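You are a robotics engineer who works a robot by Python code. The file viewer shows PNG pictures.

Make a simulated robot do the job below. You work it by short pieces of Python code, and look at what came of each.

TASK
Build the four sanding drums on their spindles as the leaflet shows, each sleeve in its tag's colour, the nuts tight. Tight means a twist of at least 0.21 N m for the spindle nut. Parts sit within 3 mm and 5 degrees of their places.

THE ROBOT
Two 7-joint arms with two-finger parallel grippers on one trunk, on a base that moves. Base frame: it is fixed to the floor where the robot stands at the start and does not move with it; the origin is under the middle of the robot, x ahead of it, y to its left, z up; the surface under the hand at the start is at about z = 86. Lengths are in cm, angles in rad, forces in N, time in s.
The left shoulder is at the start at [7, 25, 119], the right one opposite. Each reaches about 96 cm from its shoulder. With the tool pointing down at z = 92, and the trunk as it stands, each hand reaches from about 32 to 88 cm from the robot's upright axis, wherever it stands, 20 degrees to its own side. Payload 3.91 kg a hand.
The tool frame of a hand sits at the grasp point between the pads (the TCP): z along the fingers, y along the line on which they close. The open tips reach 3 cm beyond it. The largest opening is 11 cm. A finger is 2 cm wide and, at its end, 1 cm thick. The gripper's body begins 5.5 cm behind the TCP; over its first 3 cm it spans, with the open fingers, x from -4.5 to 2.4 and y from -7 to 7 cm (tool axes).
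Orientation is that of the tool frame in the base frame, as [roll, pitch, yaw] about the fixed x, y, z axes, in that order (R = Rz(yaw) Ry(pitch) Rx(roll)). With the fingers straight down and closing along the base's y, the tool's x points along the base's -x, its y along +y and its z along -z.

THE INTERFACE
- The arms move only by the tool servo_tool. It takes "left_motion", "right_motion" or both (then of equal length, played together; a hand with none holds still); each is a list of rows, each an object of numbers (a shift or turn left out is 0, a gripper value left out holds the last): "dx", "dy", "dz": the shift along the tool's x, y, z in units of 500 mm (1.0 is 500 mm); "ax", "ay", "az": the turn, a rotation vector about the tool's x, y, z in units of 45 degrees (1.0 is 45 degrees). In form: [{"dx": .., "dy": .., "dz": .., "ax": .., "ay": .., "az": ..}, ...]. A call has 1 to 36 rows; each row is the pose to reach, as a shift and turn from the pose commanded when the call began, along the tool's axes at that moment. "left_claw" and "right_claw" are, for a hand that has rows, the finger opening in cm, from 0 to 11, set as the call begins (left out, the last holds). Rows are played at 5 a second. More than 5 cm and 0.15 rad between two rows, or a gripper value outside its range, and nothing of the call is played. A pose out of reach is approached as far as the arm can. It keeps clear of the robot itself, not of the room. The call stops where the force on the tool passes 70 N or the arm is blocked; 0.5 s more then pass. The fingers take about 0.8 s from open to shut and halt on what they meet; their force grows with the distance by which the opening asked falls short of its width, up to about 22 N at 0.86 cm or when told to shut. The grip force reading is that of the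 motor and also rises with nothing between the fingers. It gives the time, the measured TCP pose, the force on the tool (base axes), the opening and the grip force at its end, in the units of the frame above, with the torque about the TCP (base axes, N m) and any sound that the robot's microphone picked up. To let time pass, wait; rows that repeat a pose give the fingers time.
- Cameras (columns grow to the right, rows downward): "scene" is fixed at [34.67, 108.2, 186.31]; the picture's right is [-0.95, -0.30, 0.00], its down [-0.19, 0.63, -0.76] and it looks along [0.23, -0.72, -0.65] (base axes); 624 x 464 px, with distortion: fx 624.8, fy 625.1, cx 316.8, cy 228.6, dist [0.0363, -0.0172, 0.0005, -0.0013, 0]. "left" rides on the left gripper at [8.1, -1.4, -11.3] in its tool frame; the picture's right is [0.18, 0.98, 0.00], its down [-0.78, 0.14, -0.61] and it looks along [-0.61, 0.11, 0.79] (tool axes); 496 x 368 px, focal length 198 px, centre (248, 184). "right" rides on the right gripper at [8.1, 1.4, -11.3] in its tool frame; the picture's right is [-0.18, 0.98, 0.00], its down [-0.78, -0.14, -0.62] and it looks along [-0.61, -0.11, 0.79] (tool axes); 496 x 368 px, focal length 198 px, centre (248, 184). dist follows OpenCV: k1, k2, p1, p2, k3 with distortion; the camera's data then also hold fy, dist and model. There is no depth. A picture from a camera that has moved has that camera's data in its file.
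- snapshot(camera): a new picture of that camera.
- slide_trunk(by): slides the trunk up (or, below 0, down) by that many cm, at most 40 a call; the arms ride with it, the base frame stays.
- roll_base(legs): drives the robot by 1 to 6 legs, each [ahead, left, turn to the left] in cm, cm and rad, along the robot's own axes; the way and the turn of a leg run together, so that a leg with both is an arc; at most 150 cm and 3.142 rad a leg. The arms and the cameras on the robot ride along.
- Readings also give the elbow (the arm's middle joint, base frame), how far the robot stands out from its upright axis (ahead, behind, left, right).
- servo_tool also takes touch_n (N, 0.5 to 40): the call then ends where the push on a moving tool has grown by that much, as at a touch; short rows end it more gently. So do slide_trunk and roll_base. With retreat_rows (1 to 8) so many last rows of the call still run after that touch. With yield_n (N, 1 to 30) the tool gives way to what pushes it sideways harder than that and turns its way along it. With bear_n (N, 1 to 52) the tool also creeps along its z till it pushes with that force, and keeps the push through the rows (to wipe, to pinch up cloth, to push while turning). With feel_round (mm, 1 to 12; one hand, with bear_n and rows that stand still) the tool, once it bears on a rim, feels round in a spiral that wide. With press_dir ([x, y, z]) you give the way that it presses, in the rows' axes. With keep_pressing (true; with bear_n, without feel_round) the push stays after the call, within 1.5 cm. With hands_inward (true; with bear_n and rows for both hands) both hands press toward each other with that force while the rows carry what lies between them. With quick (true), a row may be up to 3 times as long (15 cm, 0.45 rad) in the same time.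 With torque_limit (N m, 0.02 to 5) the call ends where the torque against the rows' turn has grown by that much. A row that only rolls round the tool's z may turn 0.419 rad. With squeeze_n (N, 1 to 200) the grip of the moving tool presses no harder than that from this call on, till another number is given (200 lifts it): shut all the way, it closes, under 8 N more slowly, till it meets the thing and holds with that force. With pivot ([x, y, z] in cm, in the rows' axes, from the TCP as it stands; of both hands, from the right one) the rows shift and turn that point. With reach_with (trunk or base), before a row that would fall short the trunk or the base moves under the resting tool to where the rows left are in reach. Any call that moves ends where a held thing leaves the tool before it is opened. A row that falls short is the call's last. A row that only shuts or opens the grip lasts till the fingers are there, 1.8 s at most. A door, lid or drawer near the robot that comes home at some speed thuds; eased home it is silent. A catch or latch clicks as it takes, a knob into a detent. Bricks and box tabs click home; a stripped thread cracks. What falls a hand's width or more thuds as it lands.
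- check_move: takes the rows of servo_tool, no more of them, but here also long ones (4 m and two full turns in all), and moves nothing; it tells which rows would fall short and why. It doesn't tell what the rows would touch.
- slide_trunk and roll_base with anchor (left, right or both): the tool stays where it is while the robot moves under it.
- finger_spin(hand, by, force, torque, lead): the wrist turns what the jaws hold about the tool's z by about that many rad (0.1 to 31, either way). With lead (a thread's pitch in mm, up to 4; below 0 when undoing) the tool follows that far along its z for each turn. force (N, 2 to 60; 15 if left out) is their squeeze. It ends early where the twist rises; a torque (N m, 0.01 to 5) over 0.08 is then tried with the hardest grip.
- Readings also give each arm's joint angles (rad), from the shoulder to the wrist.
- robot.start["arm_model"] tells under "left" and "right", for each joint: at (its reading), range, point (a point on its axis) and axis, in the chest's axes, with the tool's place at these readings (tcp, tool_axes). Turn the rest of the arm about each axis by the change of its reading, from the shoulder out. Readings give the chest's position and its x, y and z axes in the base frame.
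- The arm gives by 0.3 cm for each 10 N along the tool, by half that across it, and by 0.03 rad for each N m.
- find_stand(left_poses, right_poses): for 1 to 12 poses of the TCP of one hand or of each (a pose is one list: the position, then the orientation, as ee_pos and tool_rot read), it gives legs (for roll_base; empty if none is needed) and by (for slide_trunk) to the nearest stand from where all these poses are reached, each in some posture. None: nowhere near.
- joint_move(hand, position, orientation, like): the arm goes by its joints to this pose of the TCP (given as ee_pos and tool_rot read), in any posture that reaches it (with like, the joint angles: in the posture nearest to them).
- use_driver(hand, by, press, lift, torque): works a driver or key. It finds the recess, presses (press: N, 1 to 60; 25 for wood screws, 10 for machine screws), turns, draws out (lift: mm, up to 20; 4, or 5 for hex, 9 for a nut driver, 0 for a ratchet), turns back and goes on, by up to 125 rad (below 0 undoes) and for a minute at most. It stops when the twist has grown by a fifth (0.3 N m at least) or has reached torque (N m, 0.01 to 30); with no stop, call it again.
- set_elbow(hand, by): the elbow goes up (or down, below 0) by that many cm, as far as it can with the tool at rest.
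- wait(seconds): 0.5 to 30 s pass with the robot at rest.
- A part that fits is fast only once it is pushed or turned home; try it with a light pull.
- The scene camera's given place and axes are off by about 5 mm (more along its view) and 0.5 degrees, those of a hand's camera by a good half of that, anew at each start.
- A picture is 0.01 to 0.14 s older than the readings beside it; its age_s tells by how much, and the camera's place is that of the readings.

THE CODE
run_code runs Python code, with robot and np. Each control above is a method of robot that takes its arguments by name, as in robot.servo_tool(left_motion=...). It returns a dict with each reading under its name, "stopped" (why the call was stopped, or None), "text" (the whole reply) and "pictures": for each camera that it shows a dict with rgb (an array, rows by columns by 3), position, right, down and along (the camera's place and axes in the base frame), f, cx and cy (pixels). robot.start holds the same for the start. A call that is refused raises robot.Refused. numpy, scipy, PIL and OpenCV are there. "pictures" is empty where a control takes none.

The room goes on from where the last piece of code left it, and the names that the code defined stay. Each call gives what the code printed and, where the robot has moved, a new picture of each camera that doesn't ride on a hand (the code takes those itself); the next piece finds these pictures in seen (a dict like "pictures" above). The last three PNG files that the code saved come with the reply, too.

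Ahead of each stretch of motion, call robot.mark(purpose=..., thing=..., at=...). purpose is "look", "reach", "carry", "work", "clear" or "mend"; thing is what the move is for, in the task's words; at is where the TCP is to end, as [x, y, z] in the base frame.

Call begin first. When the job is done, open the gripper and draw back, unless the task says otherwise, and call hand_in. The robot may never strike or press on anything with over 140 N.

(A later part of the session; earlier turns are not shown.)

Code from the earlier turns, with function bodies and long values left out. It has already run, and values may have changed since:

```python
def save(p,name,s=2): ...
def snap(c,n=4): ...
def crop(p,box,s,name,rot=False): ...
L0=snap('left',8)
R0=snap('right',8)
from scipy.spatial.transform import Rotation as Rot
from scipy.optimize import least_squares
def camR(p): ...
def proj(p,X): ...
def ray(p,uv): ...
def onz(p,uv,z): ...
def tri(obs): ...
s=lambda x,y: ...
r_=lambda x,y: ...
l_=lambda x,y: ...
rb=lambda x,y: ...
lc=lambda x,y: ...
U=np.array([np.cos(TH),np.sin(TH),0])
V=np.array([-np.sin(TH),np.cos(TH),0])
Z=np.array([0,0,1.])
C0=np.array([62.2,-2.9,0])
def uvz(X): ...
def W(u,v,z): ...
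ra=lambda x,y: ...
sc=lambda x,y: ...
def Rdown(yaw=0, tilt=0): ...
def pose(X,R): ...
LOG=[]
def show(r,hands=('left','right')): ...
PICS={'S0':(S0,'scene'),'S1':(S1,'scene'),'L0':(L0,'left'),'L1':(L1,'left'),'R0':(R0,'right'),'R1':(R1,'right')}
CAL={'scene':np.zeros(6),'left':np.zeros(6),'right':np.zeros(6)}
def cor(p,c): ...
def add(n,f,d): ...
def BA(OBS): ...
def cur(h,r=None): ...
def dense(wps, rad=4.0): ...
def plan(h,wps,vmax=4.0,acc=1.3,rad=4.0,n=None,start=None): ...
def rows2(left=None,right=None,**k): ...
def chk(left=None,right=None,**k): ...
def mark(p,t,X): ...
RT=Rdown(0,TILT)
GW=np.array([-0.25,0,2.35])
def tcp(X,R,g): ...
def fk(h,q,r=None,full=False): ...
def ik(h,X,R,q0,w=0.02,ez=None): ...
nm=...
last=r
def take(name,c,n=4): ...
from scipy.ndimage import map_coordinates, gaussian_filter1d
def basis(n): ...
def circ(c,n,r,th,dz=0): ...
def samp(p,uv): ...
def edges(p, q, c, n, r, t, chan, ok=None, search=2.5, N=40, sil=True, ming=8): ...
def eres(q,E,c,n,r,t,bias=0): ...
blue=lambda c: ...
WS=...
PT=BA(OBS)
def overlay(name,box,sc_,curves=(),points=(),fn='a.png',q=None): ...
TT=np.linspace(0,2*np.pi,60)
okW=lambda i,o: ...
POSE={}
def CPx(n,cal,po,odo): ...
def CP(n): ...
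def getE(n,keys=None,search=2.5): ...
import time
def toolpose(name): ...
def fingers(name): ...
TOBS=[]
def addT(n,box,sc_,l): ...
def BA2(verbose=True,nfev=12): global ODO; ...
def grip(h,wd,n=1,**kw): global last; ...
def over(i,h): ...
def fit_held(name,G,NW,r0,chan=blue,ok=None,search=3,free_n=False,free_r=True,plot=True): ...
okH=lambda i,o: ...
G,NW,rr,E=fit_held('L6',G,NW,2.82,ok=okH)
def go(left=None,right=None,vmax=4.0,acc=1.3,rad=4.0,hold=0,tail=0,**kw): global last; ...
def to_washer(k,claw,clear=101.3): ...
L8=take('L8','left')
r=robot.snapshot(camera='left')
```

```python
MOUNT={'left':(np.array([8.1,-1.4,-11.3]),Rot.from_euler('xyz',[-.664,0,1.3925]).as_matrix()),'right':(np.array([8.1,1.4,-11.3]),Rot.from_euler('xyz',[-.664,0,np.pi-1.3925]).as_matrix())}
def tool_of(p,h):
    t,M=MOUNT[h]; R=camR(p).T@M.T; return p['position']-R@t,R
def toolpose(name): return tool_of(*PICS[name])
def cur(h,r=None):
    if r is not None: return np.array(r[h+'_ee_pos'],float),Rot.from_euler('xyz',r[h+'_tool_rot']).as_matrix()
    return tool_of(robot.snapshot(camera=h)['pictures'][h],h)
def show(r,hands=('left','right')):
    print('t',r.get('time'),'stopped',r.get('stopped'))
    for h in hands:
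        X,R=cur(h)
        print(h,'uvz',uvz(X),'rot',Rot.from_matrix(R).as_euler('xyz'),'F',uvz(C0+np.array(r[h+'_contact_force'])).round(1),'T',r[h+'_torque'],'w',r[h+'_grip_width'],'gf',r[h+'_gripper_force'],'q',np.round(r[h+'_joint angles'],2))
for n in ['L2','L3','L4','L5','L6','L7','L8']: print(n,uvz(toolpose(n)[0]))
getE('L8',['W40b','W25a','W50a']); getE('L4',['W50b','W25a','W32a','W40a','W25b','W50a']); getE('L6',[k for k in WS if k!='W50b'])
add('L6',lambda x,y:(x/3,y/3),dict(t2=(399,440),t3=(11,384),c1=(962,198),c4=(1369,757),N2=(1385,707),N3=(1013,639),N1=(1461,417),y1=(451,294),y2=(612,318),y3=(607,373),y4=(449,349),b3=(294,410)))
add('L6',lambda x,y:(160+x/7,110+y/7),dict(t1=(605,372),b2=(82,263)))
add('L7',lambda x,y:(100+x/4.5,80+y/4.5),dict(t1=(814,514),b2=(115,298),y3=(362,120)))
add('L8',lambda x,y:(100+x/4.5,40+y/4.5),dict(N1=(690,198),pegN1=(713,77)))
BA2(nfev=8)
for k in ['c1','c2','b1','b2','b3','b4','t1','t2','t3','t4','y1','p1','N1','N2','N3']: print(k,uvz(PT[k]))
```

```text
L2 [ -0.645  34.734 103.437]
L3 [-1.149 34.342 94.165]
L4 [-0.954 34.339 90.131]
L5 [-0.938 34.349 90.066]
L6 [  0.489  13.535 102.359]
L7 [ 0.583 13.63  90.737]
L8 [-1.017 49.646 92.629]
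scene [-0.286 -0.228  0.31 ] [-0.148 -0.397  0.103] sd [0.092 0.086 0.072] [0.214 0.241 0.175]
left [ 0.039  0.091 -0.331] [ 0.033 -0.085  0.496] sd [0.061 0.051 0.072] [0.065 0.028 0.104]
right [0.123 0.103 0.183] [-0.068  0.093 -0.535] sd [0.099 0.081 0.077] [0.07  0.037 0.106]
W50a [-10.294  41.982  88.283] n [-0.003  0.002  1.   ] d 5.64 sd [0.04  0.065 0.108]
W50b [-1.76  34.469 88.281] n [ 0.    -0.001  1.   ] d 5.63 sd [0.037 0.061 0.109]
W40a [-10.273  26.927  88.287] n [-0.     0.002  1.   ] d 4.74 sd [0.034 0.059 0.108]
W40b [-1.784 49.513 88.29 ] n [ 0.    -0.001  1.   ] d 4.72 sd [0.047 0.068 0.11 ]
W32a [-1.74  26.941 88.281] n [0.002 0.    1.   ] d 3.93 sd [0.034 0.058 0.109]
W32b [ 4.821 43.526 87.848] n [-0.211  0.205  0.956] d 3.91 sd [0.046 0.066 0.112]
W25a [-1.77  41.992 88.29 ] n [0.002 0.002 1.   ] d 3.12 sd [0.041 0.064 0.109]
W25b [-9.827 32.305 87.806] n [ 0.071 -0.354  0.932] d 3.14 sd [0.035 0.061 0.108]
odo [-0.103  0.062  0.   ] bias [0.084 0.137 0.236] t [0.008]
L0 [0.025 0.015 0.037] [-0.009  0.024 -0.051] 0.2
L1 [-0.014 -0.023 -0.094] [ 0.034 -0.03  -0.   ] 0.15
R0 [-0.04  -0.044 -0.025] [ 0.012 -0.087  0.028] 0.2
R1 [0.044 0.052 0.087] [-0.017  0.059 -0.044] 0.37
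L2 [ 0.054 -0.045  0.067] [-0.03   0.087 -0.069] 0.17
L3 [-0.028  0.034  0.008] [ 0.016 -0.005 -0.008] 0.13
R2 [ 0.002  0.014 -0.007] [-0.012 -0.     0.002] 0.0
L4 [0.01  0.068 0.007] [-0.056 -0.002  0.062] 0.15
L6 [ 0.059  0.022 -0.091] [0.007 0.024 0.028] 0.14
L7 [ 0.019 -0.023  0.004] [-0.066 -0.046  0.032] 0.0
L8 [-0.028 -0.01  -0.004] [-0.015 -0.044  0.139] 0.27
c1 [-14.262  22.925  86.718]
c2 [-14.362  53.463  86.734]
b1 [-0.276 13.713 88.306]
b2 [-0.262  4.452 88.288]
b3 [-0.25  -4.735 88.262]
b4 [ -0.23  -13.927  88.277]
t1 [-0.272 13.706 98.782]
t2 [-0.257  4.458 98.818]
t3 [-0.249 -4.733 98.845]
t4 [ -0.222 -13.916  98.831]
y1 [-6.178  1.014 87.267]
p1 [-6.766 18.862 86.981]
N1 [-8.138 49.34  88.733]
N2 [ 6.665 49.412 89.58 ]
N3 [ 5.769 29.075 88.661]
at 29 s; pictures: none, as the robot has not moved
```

```python
def tres():
    for n,g,uv,sg in TOBS:
        X,R=toolpose(n); print(n,(proj(cor(PICS[n][0],CAL[PICS[n][1]]),X+R@g)[0]-uv).round(1),end='; ')
    print()
tres()
t0=time.time(); BA2(nfev=40,verbose=False); print(time.time()-t0); tres()
```

```text
L3 [-1.6 -0.2]; L3 [-1.8 -0.7]; L3 [-3.1  0.2]; L3 [-1.2 -0.7]; L2 [-2.  -1.2]; L2 [-2.1 -1.1]; L2 [-2.8 -0.6]; L2 [-0.8 -1.8]; R2 [ 2.2 -0.9]; R2 [2.6 0.1]; R2 [ 1.3 -0.1]; R2 [1.2 0.2]; 
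scene [-0.297 -0.226  0.355] [-0.113 -0.367  0.6  ] sd [0.092 0.083 0.07 ] [0.206 0.23  0.144]
left [ 0.087  0.065 -0.304] [-0.115 -0.167  0.597] sd [0.058 0.051 0.064] [0.022 0.023 0.051]
right [0.107 0.159 0.226] [ 0.081  0.069 -0.436] sd [0.094 0.074 0.079] [0.031 0.037 0.063]
57.463074922561646
L3 [-0.   0.4]; L3 [ 0.3 -0. ]; L3 [-1.2  0.9]; L3 [0.2 0. ]; L2 [-0.6 -0.7]; L2 [ 0.1 -0.4]; L2 [-0.8  0.2]; L2 [ 0.5 -1.1]; R2 [ 0.4 -0.7]; R2 [1.  0.3]; R2 [-0.1 -0. ]; R2 [-0.   0.4];
at 29 s; pictures: none, as the robot has not moved
```

```python
for k in ['W40b','W32a','W25a']: print(k,uvz(WS[k]['c']),2*WS[k]['r'])
for k in ['c1','b1','b2','b3','b4','t1','t2','t3','t4','y1']: print(k,uvz(PT[k]))
SP={i:PT['t%d'%i].copy() for i in(1,2,3,4)}
ZT=np.mean([SP[i][2] for i in SP]); ZC=np.mean([PT['b%d'%i][2] for i in SP])
for i in SP: SP[i][2]=ZT
def CN(n): return cor(PICS[n][0],CAL[PICS[n][1]])
def loc_washer(name,k):
    POSE.pop(name,None); X,R=toolpose(name); w_=WS[k]
    G_,N_,r_,E=fit_held(name,R.T@(w_['c']-X),R.T@w_['n'],w_['r'],ok=okW); return X+R@G_
cnt=[10]
def shot(h,n=3):
    cnt[0]+=1; nm=h[0].upper()+str(cnt[0]); take(nm,h,n); return nm
def pick_lower(k,i):
    global G,NW,nm
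    nm=shot('left'); c=loc_washer(nm,k); w=c-0.28*Z
    go(left=[(tcp(w,RT,GW),RT)],vmax=1.5,acc=.7)
    r=grip('left',0)
    if abs(r['left_grip_width']-2*WS[k]['r']+.15)>.2: print('BAD GRIP'); return
    X,R=cur('left'); G=R.T@(c-X); G[1]=0; NW=R.T@Z; print('G',G)
    mark('carry','lower washer',tcp(np.r_[SP[i][:2],ZC+.6],R,G))
    v0=uvz(c)[1]
    wp=[(X+4*Z,R),(tcp(over(1,3.4)+7*V,R,G),R),(tcp(over(i,3.2),R,G),R),(tcp(over(i,1.6),R,G),R)]
    go(left=wp,rad=[3,5,2])
    nm=shot('left'); G,NW,rr,E=fit_held(nm,G,NW,WS[k]['r'],ok=okH); X,R=toolpose(nm)
    print('G',G,'washer',uvz(X+R@G),'spindle',uvz(SP[i]))
    overlay(nm,(200,120,300,200),12,[circ(X+R@G,R@NW,rr,TT),circ(X+R@G,R@NW,.6,TT),circ(SP[i],Z,.4,TT)])
pick_lower('W40b',2)
```

```text
W40b [-1.814 49.341 88.277] 4.70075306257615
W32a [-1.757 26.853 88.272] 3.911596228597921
W25a [-1.793 41.848 88.277] 3.098443374572364
c1 [-14.227  22.845  86.703]
b1 [-0.291 13.652 88.293]
b2 [-0.273  4.455 88.284]
b3 [-0.255 -4.705 88.262]
b4 [ -0.205 -13.896  88.271]
t1 [-0.271 13.662 98.765]
t2 [-0.269  4.461 98.781]
t3 [-0.254 -4.706 98.824]
t4 [ -0.194 -13.885  98.791]
y1 [-6.161  1.011 87.268]
held: shift [0.029 0.034] d 4.724 tilt deg [-0.001 -0.001] n 72 med res 0.06457809680629593
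t 29.7 stopped None
left uvz [-0.761 49.204 90.038] rot [ 3.14  -0.491  2.703] F [ 0.1 -0.4  0.3] T [-0.01, 0.03, 0.01] w 6.41 gf 0.0 q [ 1.67  1.1  -2.01  1.5   1.81 -1.68  0.34]
t 30.8 stopped None
left uvz [-0.584 49.305 90.22 ] rot [-3.141 -0.494  2.703] F [-0.3 -0.  -1.1] T [-0.04, -0.02, 0.0] w 4.61 gf 22.2 q [ 1.66  1.1  -2.01  1.49  1.82 -1.68  0.34]
G [0.137 0.    2.28 ]
t 35.1 stopped None
left uvz [  0.485   4.458 102.329] rot [-3.141 -0.494  2.702] F [-0.6 -0.1 -0.6] T [-0.01, -0.01, -0.03] w 4.61 gf 22.3 q [ 1.74  0.36 -1.79  1.56  2.18 -1.62  1.13]
held: shift [0.04  0.036] d 4.750 tilt deg [-0.003  0.004] n 72 med res 0.1313564288470382
G [0.102 0.036 2.261] washer [ -0.676   4.495 100.386] spindle [-0.269  4.461 98.79 ]
at 35 s; pictures: scene, a.png
```

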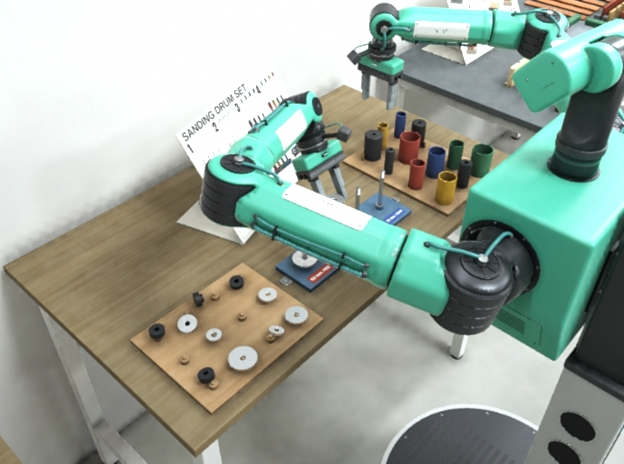

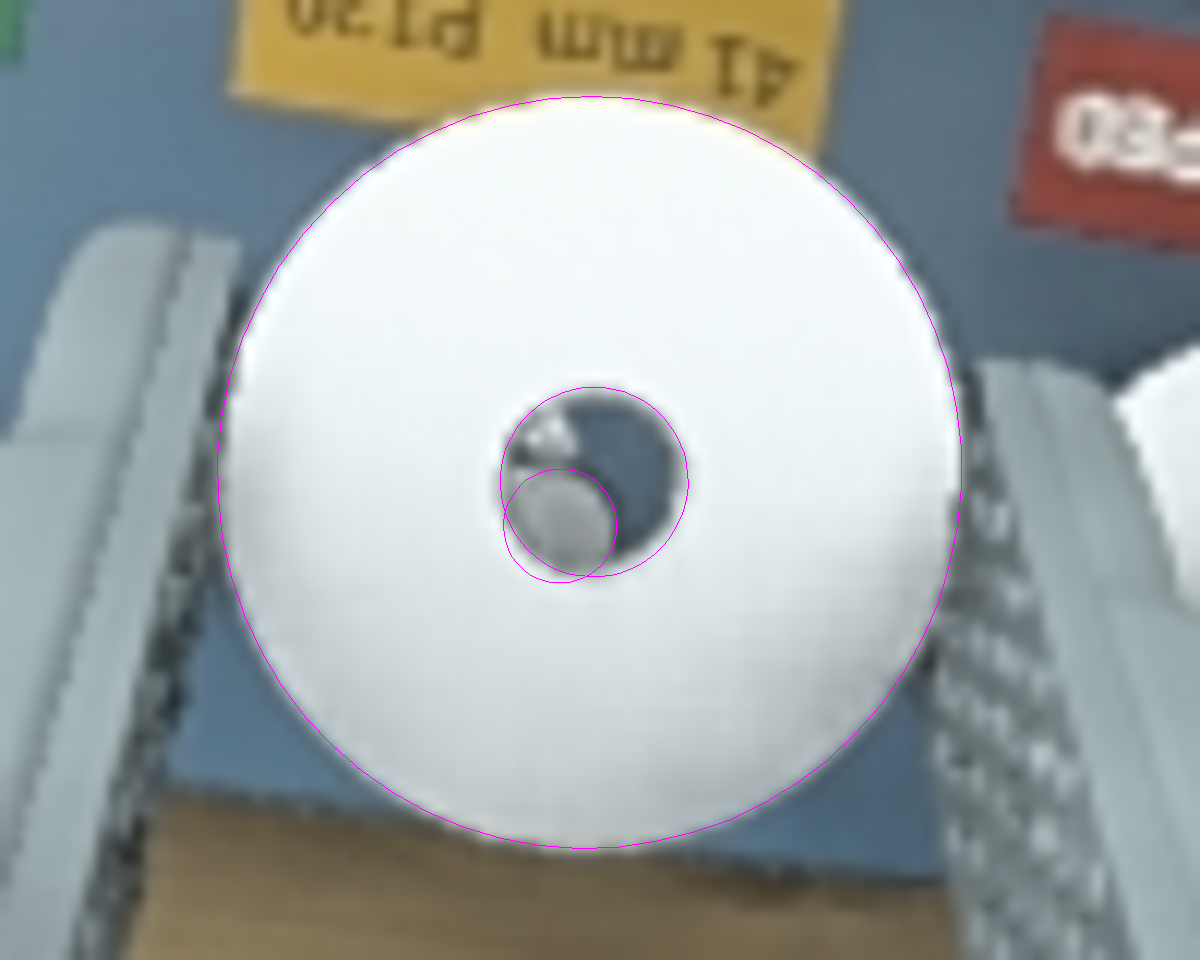

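```python
def off(h,i,G):
    X,R=cur(h); d=SP[i]-(X+R@G); print('offset to spindle',uvz(C0+d)); return np.linalg.norm(d[:2])
def lower_washer(i):
    global nm
    X,R=cur('left')
    if off('left',i,G)>.15:
        go(left=[(tcp(SP[i]+.95*Z,R,G),R)],vmax=.5,acc=.25); off('left',i,G)
    X,R=cur('left')
    r=go(left=[(tcp(SP[i]+.7*Z,R,G),R),(tcp(np.r_[SP[i][:2],ZC+.42],R,G),R)],vmax=.5,acc=.25,rad=.15,touch_n=6)
    X,R=cur('left'); print('washer top',uvz(X+R@G))
    nm=shot('left',2); crop(PICS[nm][0],(100,80,400,250),4,'a.png')
    return (X+R@G)[2]<ZC+.8
print(lower_washer(2))
```

```text
offset to spindle [ 0.407 -0.035 -1.596]
t 36.1 stopped None
left uvz [  0.914   4.348 101.357] rot [ 3.142 -0.496  2.702] F [ 0.4  0.5 -0.2] T [-0.02, 0.01, 0.02] w 4.61 gf 22.1 q [ 1.73  0.36 -1.8   1.54  2.17 -1.61  1.12]
offset to spindle [-0.018  0.073 -0.626]
t 38.2 stopped stopped in row 8 (left hand): the force on the tool changed by as much as was asked; the commanded pose now lies on the row's line, as far along as the tool got
left uvz [ 0.922  4.312 99.125] rot [ 3.141 -0.492  2.702] F [1.6 0.9 0.9] T [-0.03, -0.01, -0.01] w 4.61 gf 22.0 q [ 1.69  0.35 -1.82  1.54  2.14 -1.58  1.11]
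washer top [-0.236  4.352 97.18 ]
False
at 38 s; pictures: scene, a.png
```

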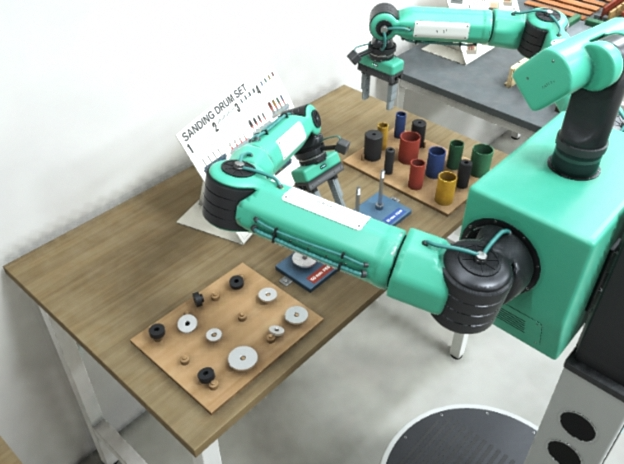

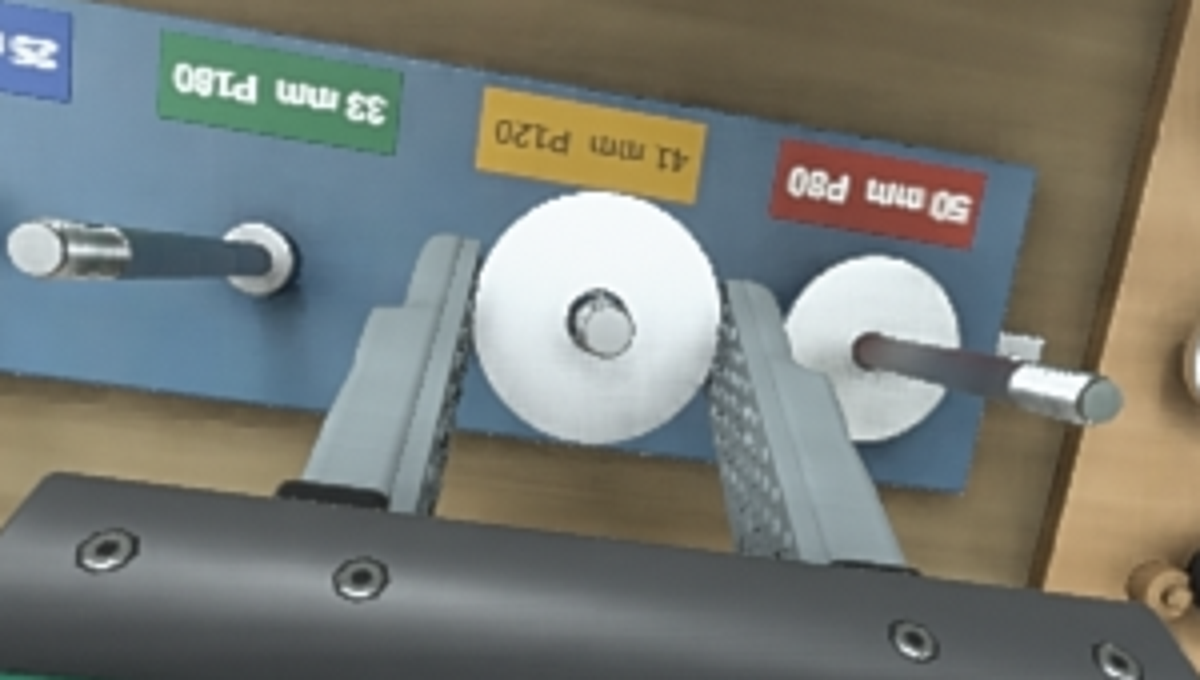

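```python
X,R=cur('left')
r=go(left=[(tcp(np.r_[SP[2][:2],ZC+.45],R,G),R)],vmax=.5,acc=.3,touch_n=10)
X,R=cur('left'); print('washer top',uvz(X+R@G))
nm=shot('left',2); crop(PICS[nm][0],(100,80,400,250),4,'a.png')
```

```text
t 42.4 stopped None
left uvz [ 1.003  4.461 90.628] rot [-3.141 -0.495  2.702] F [ 1.5 -1.2  2.1] T [-0.02, -0.02, 0.02] w 4.61 gf 22.1 q [ 1.57  0.33 -1.87  1.5   2.04 -1.49  1.07]
washer top [-0.16   4.498 88.686]
at 42 s; pictures: scene, a.png
```

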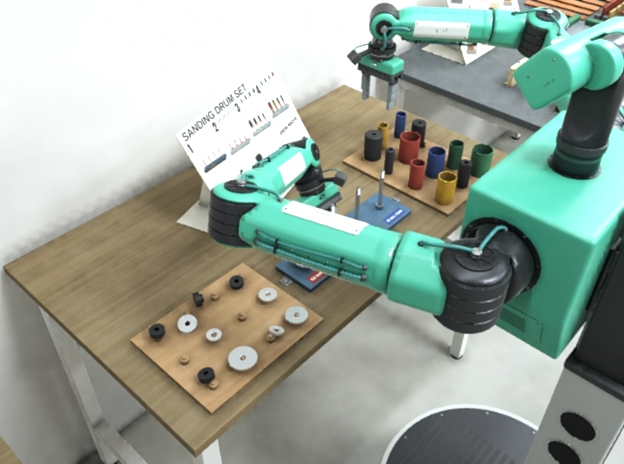

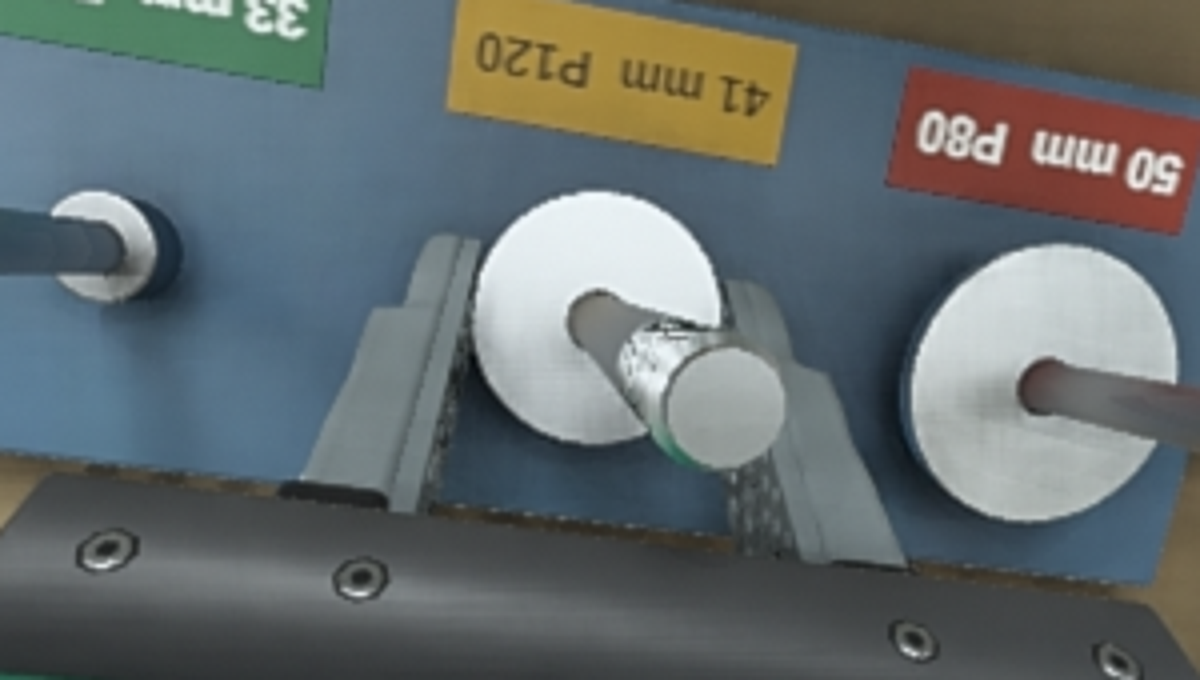

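```python
def boxpts(lo,hi,st=.5):
    g=[np.linspace(a,b,max(2,int(np.ceil((b-a)/st))+1)) for a,b in zip(lo,hi)]
    P_=np.stack(np.meshgrid(*g,indexing='ij'),-1).reshape(-1,3)
    return P_[(np.isclose(P_,lo)|np.isclose(P_,hi)).any(1)]
def hand_pts(wd):
    L=[boxpts([-4.5,-7,-8.5],[2.4,7,-5.5],.6),boxpts([-5,-8,-12],[3,8,-8.5],1.),boxpts([6,-3.5,-15],[10.5,3.5,-10.5],1.)]
    for sg in(1,-1):
        for a,b in(([-1,wd/2,0],[1,wd/2+1,3]),([-1.1,wd/2,-5.5],[1.1,wd/2+1.6,0.3])):
            L.append(boxpts(a,b,.35)*[1,sg,1])
    return np.vstack(L)
OB={'sp%d'%i:(SP[i].copy(),.5) for i in SP}
def clearance(h,wps,wd,rad=4.0,skip=(),extra=None,start=None,obs=None):
    p0,R0_=start or cur(h); D=dense([(p0,R0_)]+list(wps),rad)[::3]; Hp=hand_pts(wd)
    if extra is not None: Hp=np.vstack([Hp,extra])
    best={}
    for q in D:
        Pw=q[:3]+Hp@(R0_@Rot.from_rotvec(q[3:]/28).as_matrix()).T
        for k,(c,r_) in (obs or OB).items():
            if k in skip: continue
            dr=np.linalg.norm(Pw[:,:2]-c[:2],axis=1)-r_; dz=Pw[:,2]-c[2]
            d=np.where((dr<0)&(dz<0),np.maximum(dr,dz),np.hypot(np.maximum(dr,0),np.maximum(dz,0))).min()
            best[k]=min(best.get(k,99),d)
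    print('clearance',{k:round(float(v),2) for k,v in best.items() if v<3})
    return min(best.values())
def to_washer(k,clear=101.3):
    X,R=cur('left'); w=WS[k]['c']-0.28*Z; a=X+R@GW
    up=np.r_[a[:2],clear+1.0]; ab=np.r_[w[:2],95.]
    mid=W(0,max(21,uvz(w)[1]-9),clear+1)
    return [(tcp(up,RT,GW),RT),(tcp(mid,RT,GW),RT),(tcp(ab,RT,GW),RT),(tcp(w+2.5*Z,RT,GW),RT)]
wp=to_washer('W32a'); chk(left=wp,rad=[2.5,5,3])
if clearance('left',wp,5.6,[2.5,5,3])>.5:
    mark('reach','33 mm lower washer',tcp(WS['W32a']['c'],RT,GW))
    go(left=wp,rad=[2.5,5,3],hold=2,left_claw=5.6)
    pick_lower('W32a',3)
```

```text
every row is in reach
clearance {'sp1': 2.33, 'sp2': 1.27, 'sp3': 2.28}
t 46.9 stopped None
left uvz [-0.966 27.087 92.653] rot [ 3.136 -0.485  2.706] F [ 0.9 -0.  -0.1] T [0.01, -0.03, 0.0] w 5.6 gf 0.0 q [ 1.66  0.83 -1.92  1.73  1.94 -1.6   0.83]
held: shift [ 0.019 -0.032] d 3.920 tilt deg [-0.001  0.001] n 72 med res 0.07712642279033272
t 48.0 stopped None
left uvz [-0.909 26.728 90.286] rot [-3.141 -0.491  2.703] F [0.2 1.  0.3] T [-0.03, -0.01, -0.01] w 5.6 gf 0.1 q [ 1.61  0.81 -1.93  1.7   1.92 -1.56  0.82]
t 48.5 stopped None
left uvz [-0.945 26.611 90.524] rot [ 3.141 -0.492  2.705] F [-0.1 -0.8 -0.5] T [-0.01, 0.01, -0.04] w 3.8 gf 22.3 q [ 1.61  0.81 -1.93  1.7   1.93 -1.57  0.82]
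G [-0.366  0.     2.359]
t 52.2 stopped None
left uvz [  0.743  -4.722 102.354] rot [ 3.14  -0.493  2.703] F [-0.4  0.3  0.5] T [-0.01, -0.02, -0.01] w 3.8 gf 22.0 q [ 1.72  0.15 -1.76  1.4   2.2  -1.61  1.19]
held: shift [-0.185  0.011] d 3.863 tilt deg [-0.     0.003] n 72 med res 0.07922041533026941
G [-0.202  0.011  2.447] washer [ -0.236  -4.707 100.103] spindle [-0.254 -4.706 98.79 ]
at 52 s; pictures: scene, a.png
```

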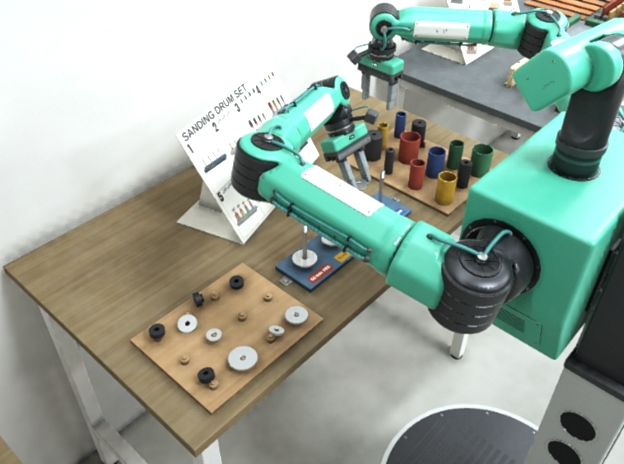

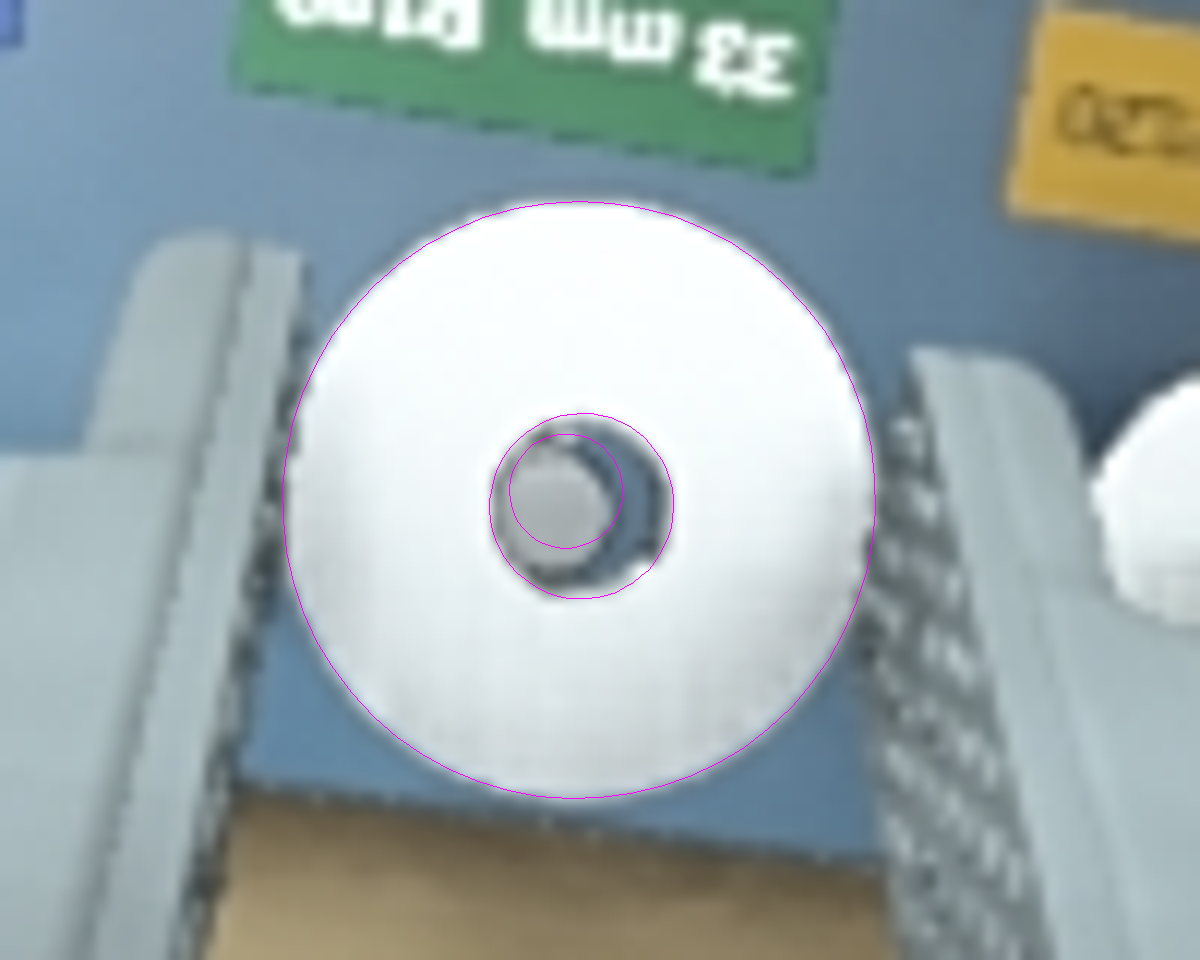

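```python
def rel_lower(i,tip_px,push=.45):
    global nm
    X,R=toolpose(nm); sp=onz(CN(nm),tip_px,ZT); d=sp-(X+R@G); print('in-picture offset',uvz(C0+d))
    X,R=cur('left'); d[2]=0
    zt=(X+R@G)[2]
    r=go(left=[(X+d+Z*(ZT+.75-zt),R),(X+d+Z*(ZC+push-zt),R)],vmax=.5,acc=.25,rad=.15,touch_n=10)
    X,R=cur('left'); print('washer top',uvz(X+R@G))
    nm=shot('left',2); crop(PICS[nm][0],(100,80,400,250),4,'a.png')
rel_lower(3,(200+552/12,120+506/12),push=.5)
```

```text
in-picture offset [ 0.098 -0.084 -1.313]
t 57.4 stopped None
left uvz [ 0.762 -4.759 91.3  ] rot [-3.141 -0.488  2.705] F [ 2.1 -4.9  2.6] T [-0.06, -0.01, 0.01] w 3.8 gf 22.0 q [ 1.58  0.13 -1.86  1.36  2.09 -1.48  1.13]
washer top [-0.207 -4.751 89.044]
at 57 s; pictures: scene, a.png
```

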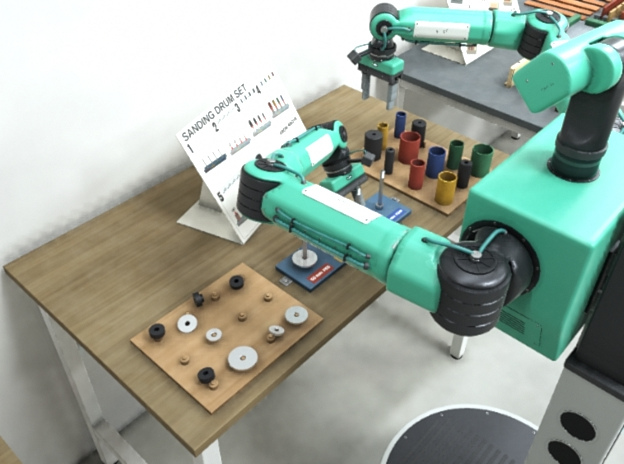

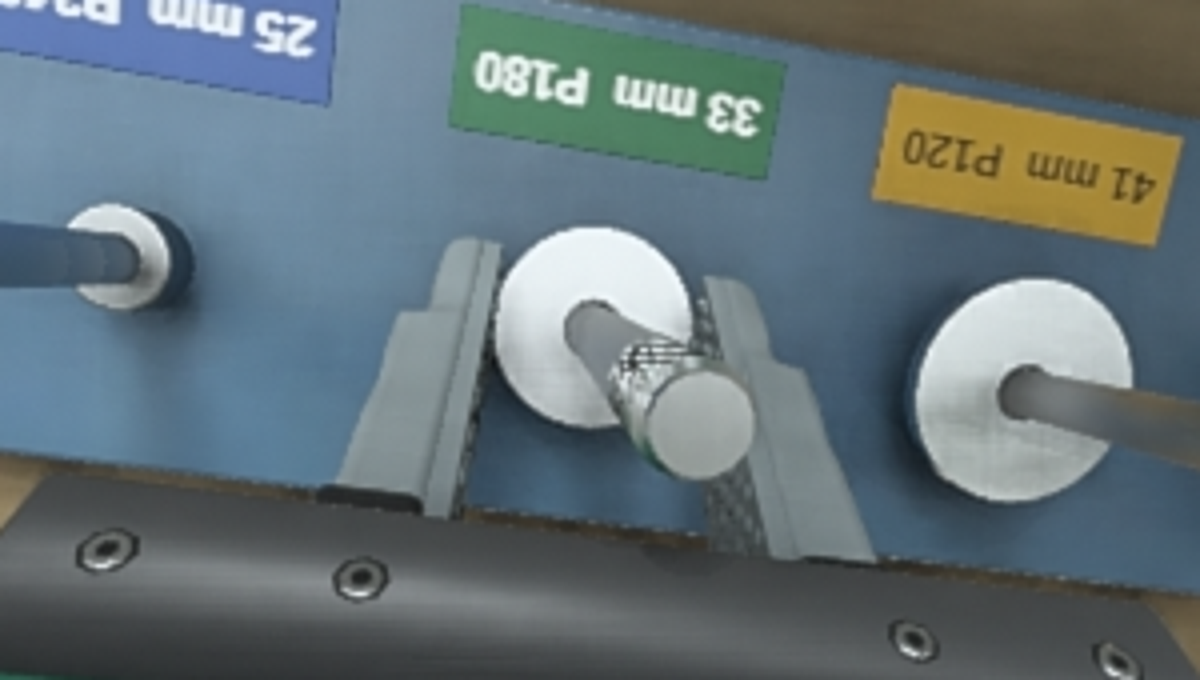

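```python
wp=to_washer('W25a'); chk(left=wp,rad=[2.5,7,3])
if clearance('left',wp,4.8,[2.5,7,3])>.5:
    mark('reach','25 mm lower washer',tcp(WS['W25a']['c'],RT,GW))
    go(left=wp,rad=[2.5,7,3],hold=2,left_claw=4.8)
    pick_lower('W25a',4)
```

```text
every row is in reach
clearance {'sp1': 2.58, 'sp2': 2.17, 'sp3': 0.98, 'sp4': 2.06}
t 63.8 stopped None
left uvz [-0.921 41.75  92.439] rot [-3.141 -0.494  2.703] F [ 0.2 -0.4 -1. ] T [0.01, -0.01, -0.02] w 4.82 gf 0.1 q [ 1.66  1.05 -1.93  1.62  1.85 -1.7   0.53]
held: shift [-0.117 -0.018] d 3.108 tilt deg [-0.001  0.   ] n 72 med res 0.07331333639209651
t 65.1 stopped None
left uvz [-1.062 41.893 90.219] rot [-3.138 -0.481  2.703] F [-0.  -0.4  0.1] T [-0.01, 0.01, -0.04] w 4.82 gf 0.1 q [ 1.62  1.05 -1.94  1.61  1.83 -1.66  0.52]
t 65.6 stopped None
left uvz [-1.04  41.893 90.216] rot [-3.137 -0.483  2.703] F [-0.4 -0.4 -0.9] T [-0.01, -0.03, 0.01] w 3.02 gf 22.3 q [ 1.62  1.05 -1.94  1.61  1.83 -1.66  0.52]
G [-0.129  0.     2.121]
t 70.6 stopped None
left uvz [  0.882 -13.831 102.171] rot [-3.14  -0.482  2.703] F [-0.6 -0.7  0.7] T [-0.01, 0.01, -0.01] w 3.02 gf 22.6 q [ 1.7  -0.07 -1.74  1.17  2.2  -1.62  1.2 ]
held: shift [0.034 0.029] d 3.105 tilt deg [-0.001  0.   ] n 71 med res 0.07702735373276111
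G [-0.16   0.029  2.105] washer [  0.049 -13.804 100.232] spindle [ -0.194 -13.885  98.79 ]
at 71 s; pictures: scene, a.png
```

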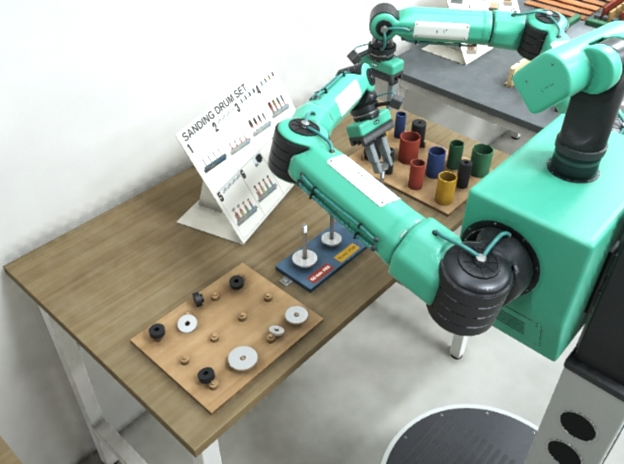

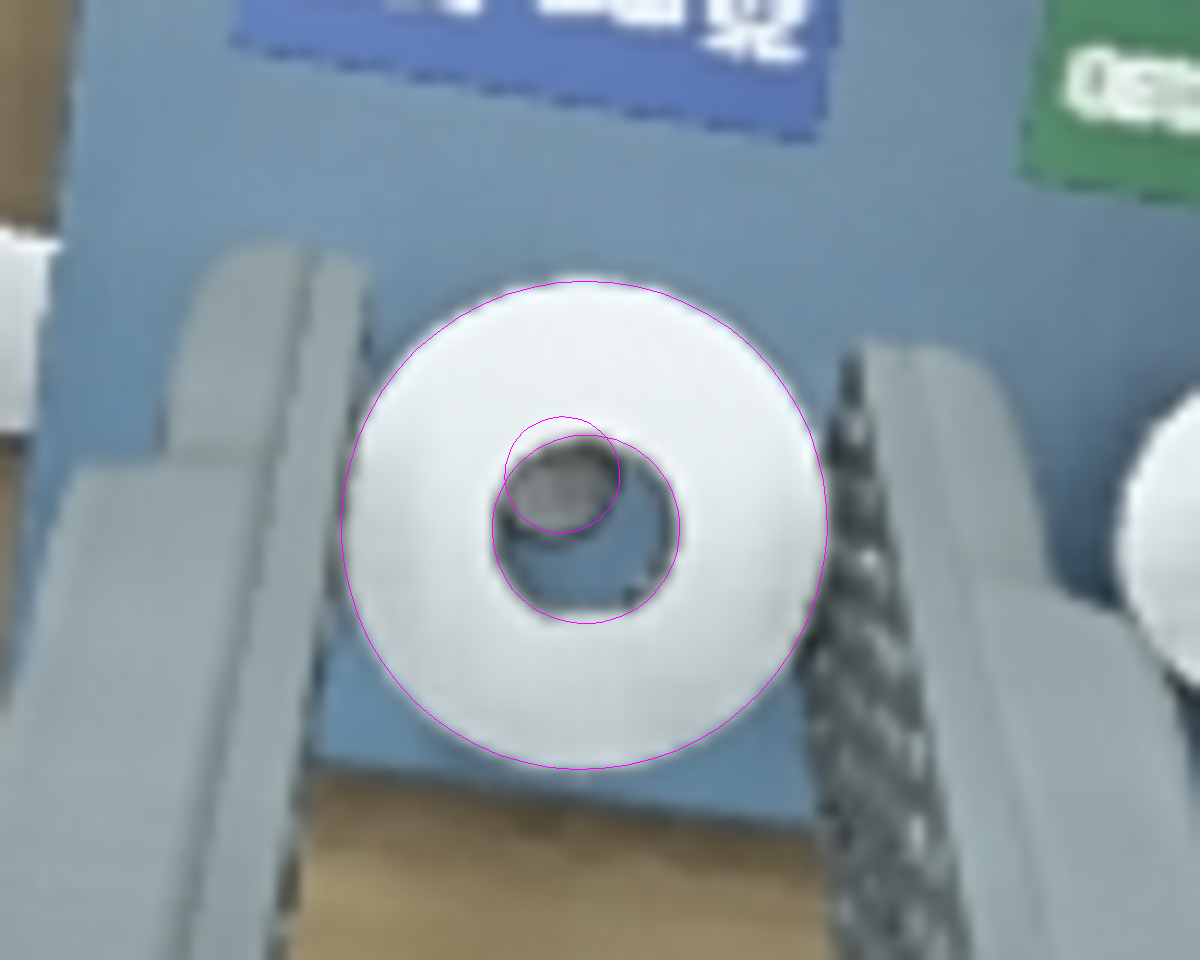

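```python
rel_lower(4,(200+555/12,120+476/12),push=.42)
```

```text
in-picture offset [-0.229 -0.131 -1.441]
t 76.0 stopped None
left uvz [  0.533 -13.837  90.816] rot [-3.137 -0.483  2.702] F [2.4 1.9 6.7] T [-0.06, 0.03, -0.01] w 3.02 gf 22.2 q [ 1.55 -0.1  -1.84  1.13  2.12 -1.5   1.14]
washer top [ -0.303 -13.817  88.877]
at 76 s; pictures: scene, a.png
```

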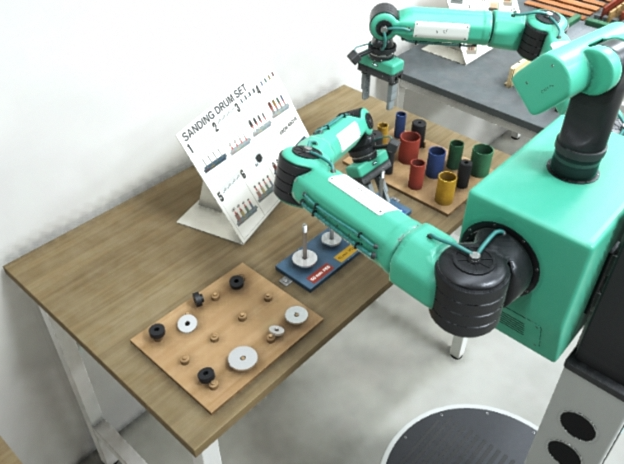

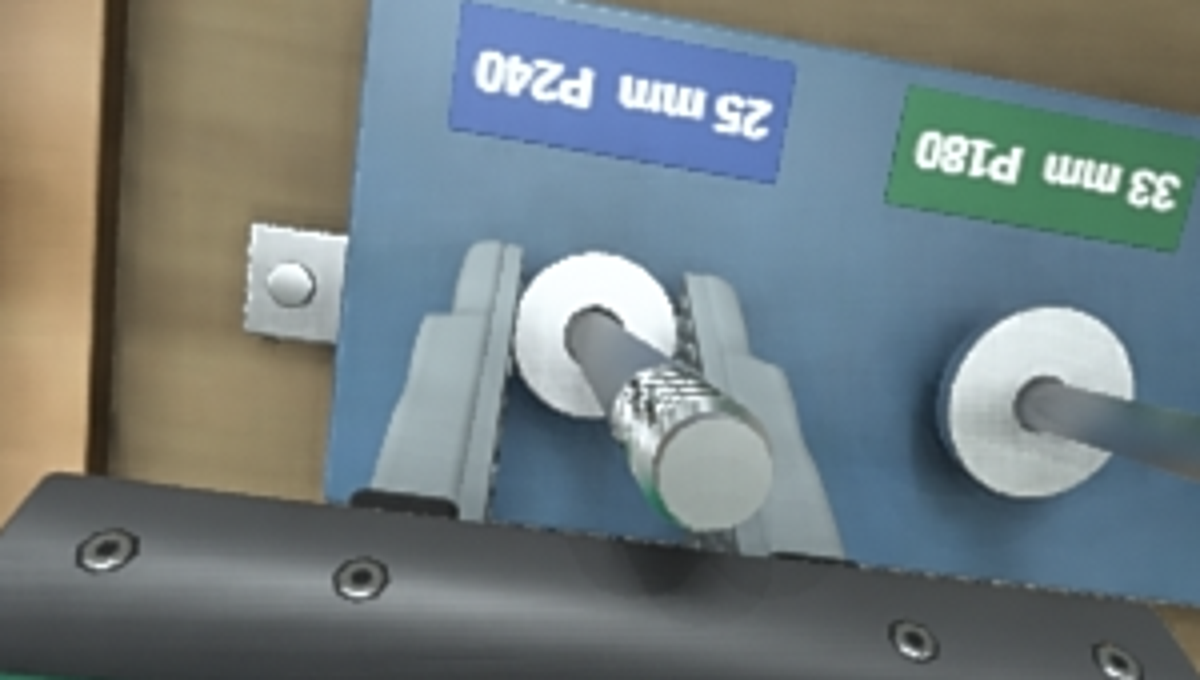

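```python
print([ (n,uvz(toolpose(n)[0]).round(1)) for n in PICS if n[0]=='L'])
# map: u0,v0 (middle), yaw, pitch, z tag, du tag, half length, half width, z tip, dv tag
MAP=np.array([-.25,-.12,-0.003,9.18,87.26,-4.7,3.42,1.2,98.79,0.])
def mp(m,i,du,dv,z):
    a=np.atleast_1d(du)+0.; b=(2.5-i)*m[3]+np.atleast_1d(dv); c,s_=np.cos(m[2]),np.sin(m[2])
    return C0+np.outer(m[0]+c*a+s_*b,U)+np.outer(m[1]-s_*a+c*b,V)+np.outer(np.broadcast_to(z,a.shape),Z)
def tagpts(m,i,ab): return mp(m,i,m[5]+ab[:,0]*m[7],m[9]+ab[:,1]*m[6],m[4])
def chroma(c): return c/np.maximum(c.sum(-1,keepdims=True),1)
def is_plate(c): k=chroma(c); return k[2]>k[0]+.07 and k[1]>k[0]+.03 and abs((k[1]-k[0])/(k[2]-k[0])-.55)<.2
def is_tag(i,c):
    k=chroma(c)
    return [k[0]>.42 and k[1]<.31, k[0]>.37 and k[2]<.25 and k[1]>.32, k[1]>.38 and k[0]<.31 and k[2]<.35, k[2]>.41 and (k[1]-k[0])/(k[2]-k[0])<.38][i-1]
def tag_edges(p,q,m,search=3.):
    out=[];Hh,Ww=p['acc'].shape[:2]
    ab=np.array([[sa,t] for sa in(-1,1) for t in np.linspace(-.85,.85,12)]+[[t,sb] for sb in(-1,1) for t in np.linspace(-.6,.6,6)])
    tan=np.array([[0,1.]]*24+[[1.,0]]*12); ss=np.arange(-search-2,search+2.01,.125)
    for i in(1,2,3,4):
        X=tagpts(m,i,ab)
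        if ((X-q['position'])@q['along']).min()<3: continue
        A=proj(q,X); T=proj(q,tagpts(m,i,ab+.01*tan))-A; cc=proj(q,tagpts(m,i,np.zeros((1,2))))[0]
        N=np.c_[T[:,1],-T[:,0]]; N/=np.linalg.norm(N,axis=1)[:,None]; N*=np.sign(((A-cc)*N).sum(1))[:,None]
        col=samp(p,A[:,None]+ss[None,:,None]*N[:,None]); k=chroma(col)
        ch=[k[...,0]-k[...,2],k[...,0]-k[...,2],k[...,1]-k[...,2],k[...,2]-k[...,1]][i-1]
        lin=[col[...,0]-col[...,2],col[...,0]-col[...,2],col[...,1]-col[...,2],col[...,2]-col[...,1]][i-1]
        g=-gaussian_filter1d(lin,4,axis=1,order=1)*8
        for n in range(len(ab)):
            if not(4<A[n,0]<Ww-4 and 4<A[n,1]<Hh-4): continue
            j=16+np.argmax(g[n,16:-16])
            if j<=16 or j>=len(ss)-17 or g[n,j]<4: continue
            if not(is_tag(i,col[n,j-12]) and is_plate(col[n,j+14])): continue
            d=.5*(g[n,j-1]-g[n,j+1])/(g[n,j-1]-2*g[n,j]+g[n,j+1])
            out.append([i,*ab[n],*(A[n]+(ss[j]+d*.125)*N[n]),*N[n]])
    return np.array(out).reshape(-1,7)
def tag_res(q,m,E):
    X=np.zeros((len(E),3))
    for i in(1,2,3,4):
        k=E[:,0]==i
        if k.any(): X[k]=tagpts(m,i,E[k,1:3])
    return ((proj(q,X)-E[:,3:5])*E[:,5:7]).sum(1)
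def shift(q,x):
    q=dict(q); q['position']=q['position']+x[:3]; Rr=Rot.from_rotvec(x[3:6]).as_matrix()
    for k in('right','down','along'): q[k]=Rr@q[k]
    return q
def pnp(name,tips=(),pr=True):
    p=PICS[name][0]; q0=CN(name); x=np.zeros(6)
    for se in(4.5,2):
        E=tag_edges(p,shift(q0,x),MAP,se)
        if len(E)<6 and not tips: print('no tags'); return q0,x,E
        def f(x):
            q=shift(q0,x); return np.r_[tag_res(q,MAP,E)/.3,x/np.array([.13]*3+[.0015]*3),np.ravel([(proj(q,mp(MAP,i,0,0,MAP[8]))[0]-uv)/.25 for i,uv in tips])]
        so=least_squares(f,x,loss='soft_l1',x_scale=[.1]*3+[.002]*3); x=so.x
    if pr: print(name,'edges',len(E),'shift',uvz(C0+x[:3]),'rot',np.degrees(x[3:]),'res',np.median(abs(so.fun[:len(E)])*.3).round(2))
    return shift(q0,x),x,E
for n in PICS:
    if n[0]!='S': pnp(n)
```

```text
[('L0', array([-34. ,  38.9, 121.5])), ('L1', array([ -4. ,  46.9, 121.5])), ('L2', array([ -0.6,  34.7, 103.4])), ('L3', array([-1.1, 34.3, 94.2])), ('L4', array([-1. , 34.3, 90.1])), ('L5', array([-0.9, 34.3, 90.1])), ('L6', array([  0.5,  13.5, 102.4])), ('L7', array([ 0.6, 13.6, 90.7])), ('L8', array([-1. , 49.6, 92.6])), ('L11', array([-1. , 49.6, 92.6])), ('L12', array([  0.5,   4.5, 102.3])), ('L13', array([ 0.9,  4.3, 99.1])), ('L14', array([ 1. ,  4.5, 90.6])), ('L15', array([-1. , 27.1, 92.7])), ('L16', array([  0.7,  -4.7, 102.4])), ('L17', array([ 0.8, -4.8, 91.3])), ('L18', array([-0.9, 41.7, 92.4])), ('L19', array([  0.9, -13.8, 102.2])), ('L20', array([  0.5, -13.8,  90.8]))]
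L0 edges 72 shift [ 0.027 -0.046 -0.01 ] rot [-0.037  0.046  0.024] res 0.1
L1 edges 57 shift [-0.054 -0.017 -0.091] rot [ 0.043  0.006 -0.02 ] res 0.05
R0 edges 102 shift [-0.073 -0.051 -0.172] rot [0.004 0.051 0.097] res 0.09
R1 edges 112 shift [ 0.044 -0.145 -0.064] rot [-0.024  0.003  0.105] res 0.08
L2 edges 44 shift [ 0.141 -0.003  0.067] rot [-0.016 -0.018  0.073] res 0.05
L3 edges 19 shift [0.026 0.003 0.072] rot [-0.008  0.001  0.005] res 0.03
R2 edges 8 shift [ 0.129  0.075 -0.049] rot [-0.002 -0.031 -0.013] res 0.07
no tags
no tags
L6 edges 123 shift [ 0.103  0.112 -0.001] rot [ 0.013 -0.015 -0.01 ] res 0.09
L7 edges 89 shift [ 0.054 -0.031  0.018] rot [ 0.089 -0.038  0.05 ] res 0.09
no tags
no tags
L12 edges 134 shift [ 0.059  0.029 -0.043] rot [ 0.021 -0.016  0.035] res 0.09
L13 edges 138 shift [-0.007  0.084 -0.026] rot [0.014 0.003 0.067] res 0.08
L14 edges 124 shift [-0.002  0.015  0.08 ] rot [0.049 0.    0.06 ] res 0.09
L15 edges 36 shift [0.021 0.037 0.061] rot [ 0.004 -0.005  0.028] res 0.06
L16 edges 143 shift [-0.041  0.065  0.057] rot [0.024 0.005 0.127] res 0.07
L17 edges 144 shift [0.035 0.074 0.065] rot [0.02  0.009 0.02 ] res 0.09
no tags
L19 edges 142 shift [0.06  0.047 0.034] rot [-0.021  0.009  0.13 ] res 0.08
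L20 edges 108 shift [ 0.15  -0.084  0.065] rot [-0.024 -0.002  0.11 ] res 0.07
at 76 s; pictures: none, as the robot has not moved
```

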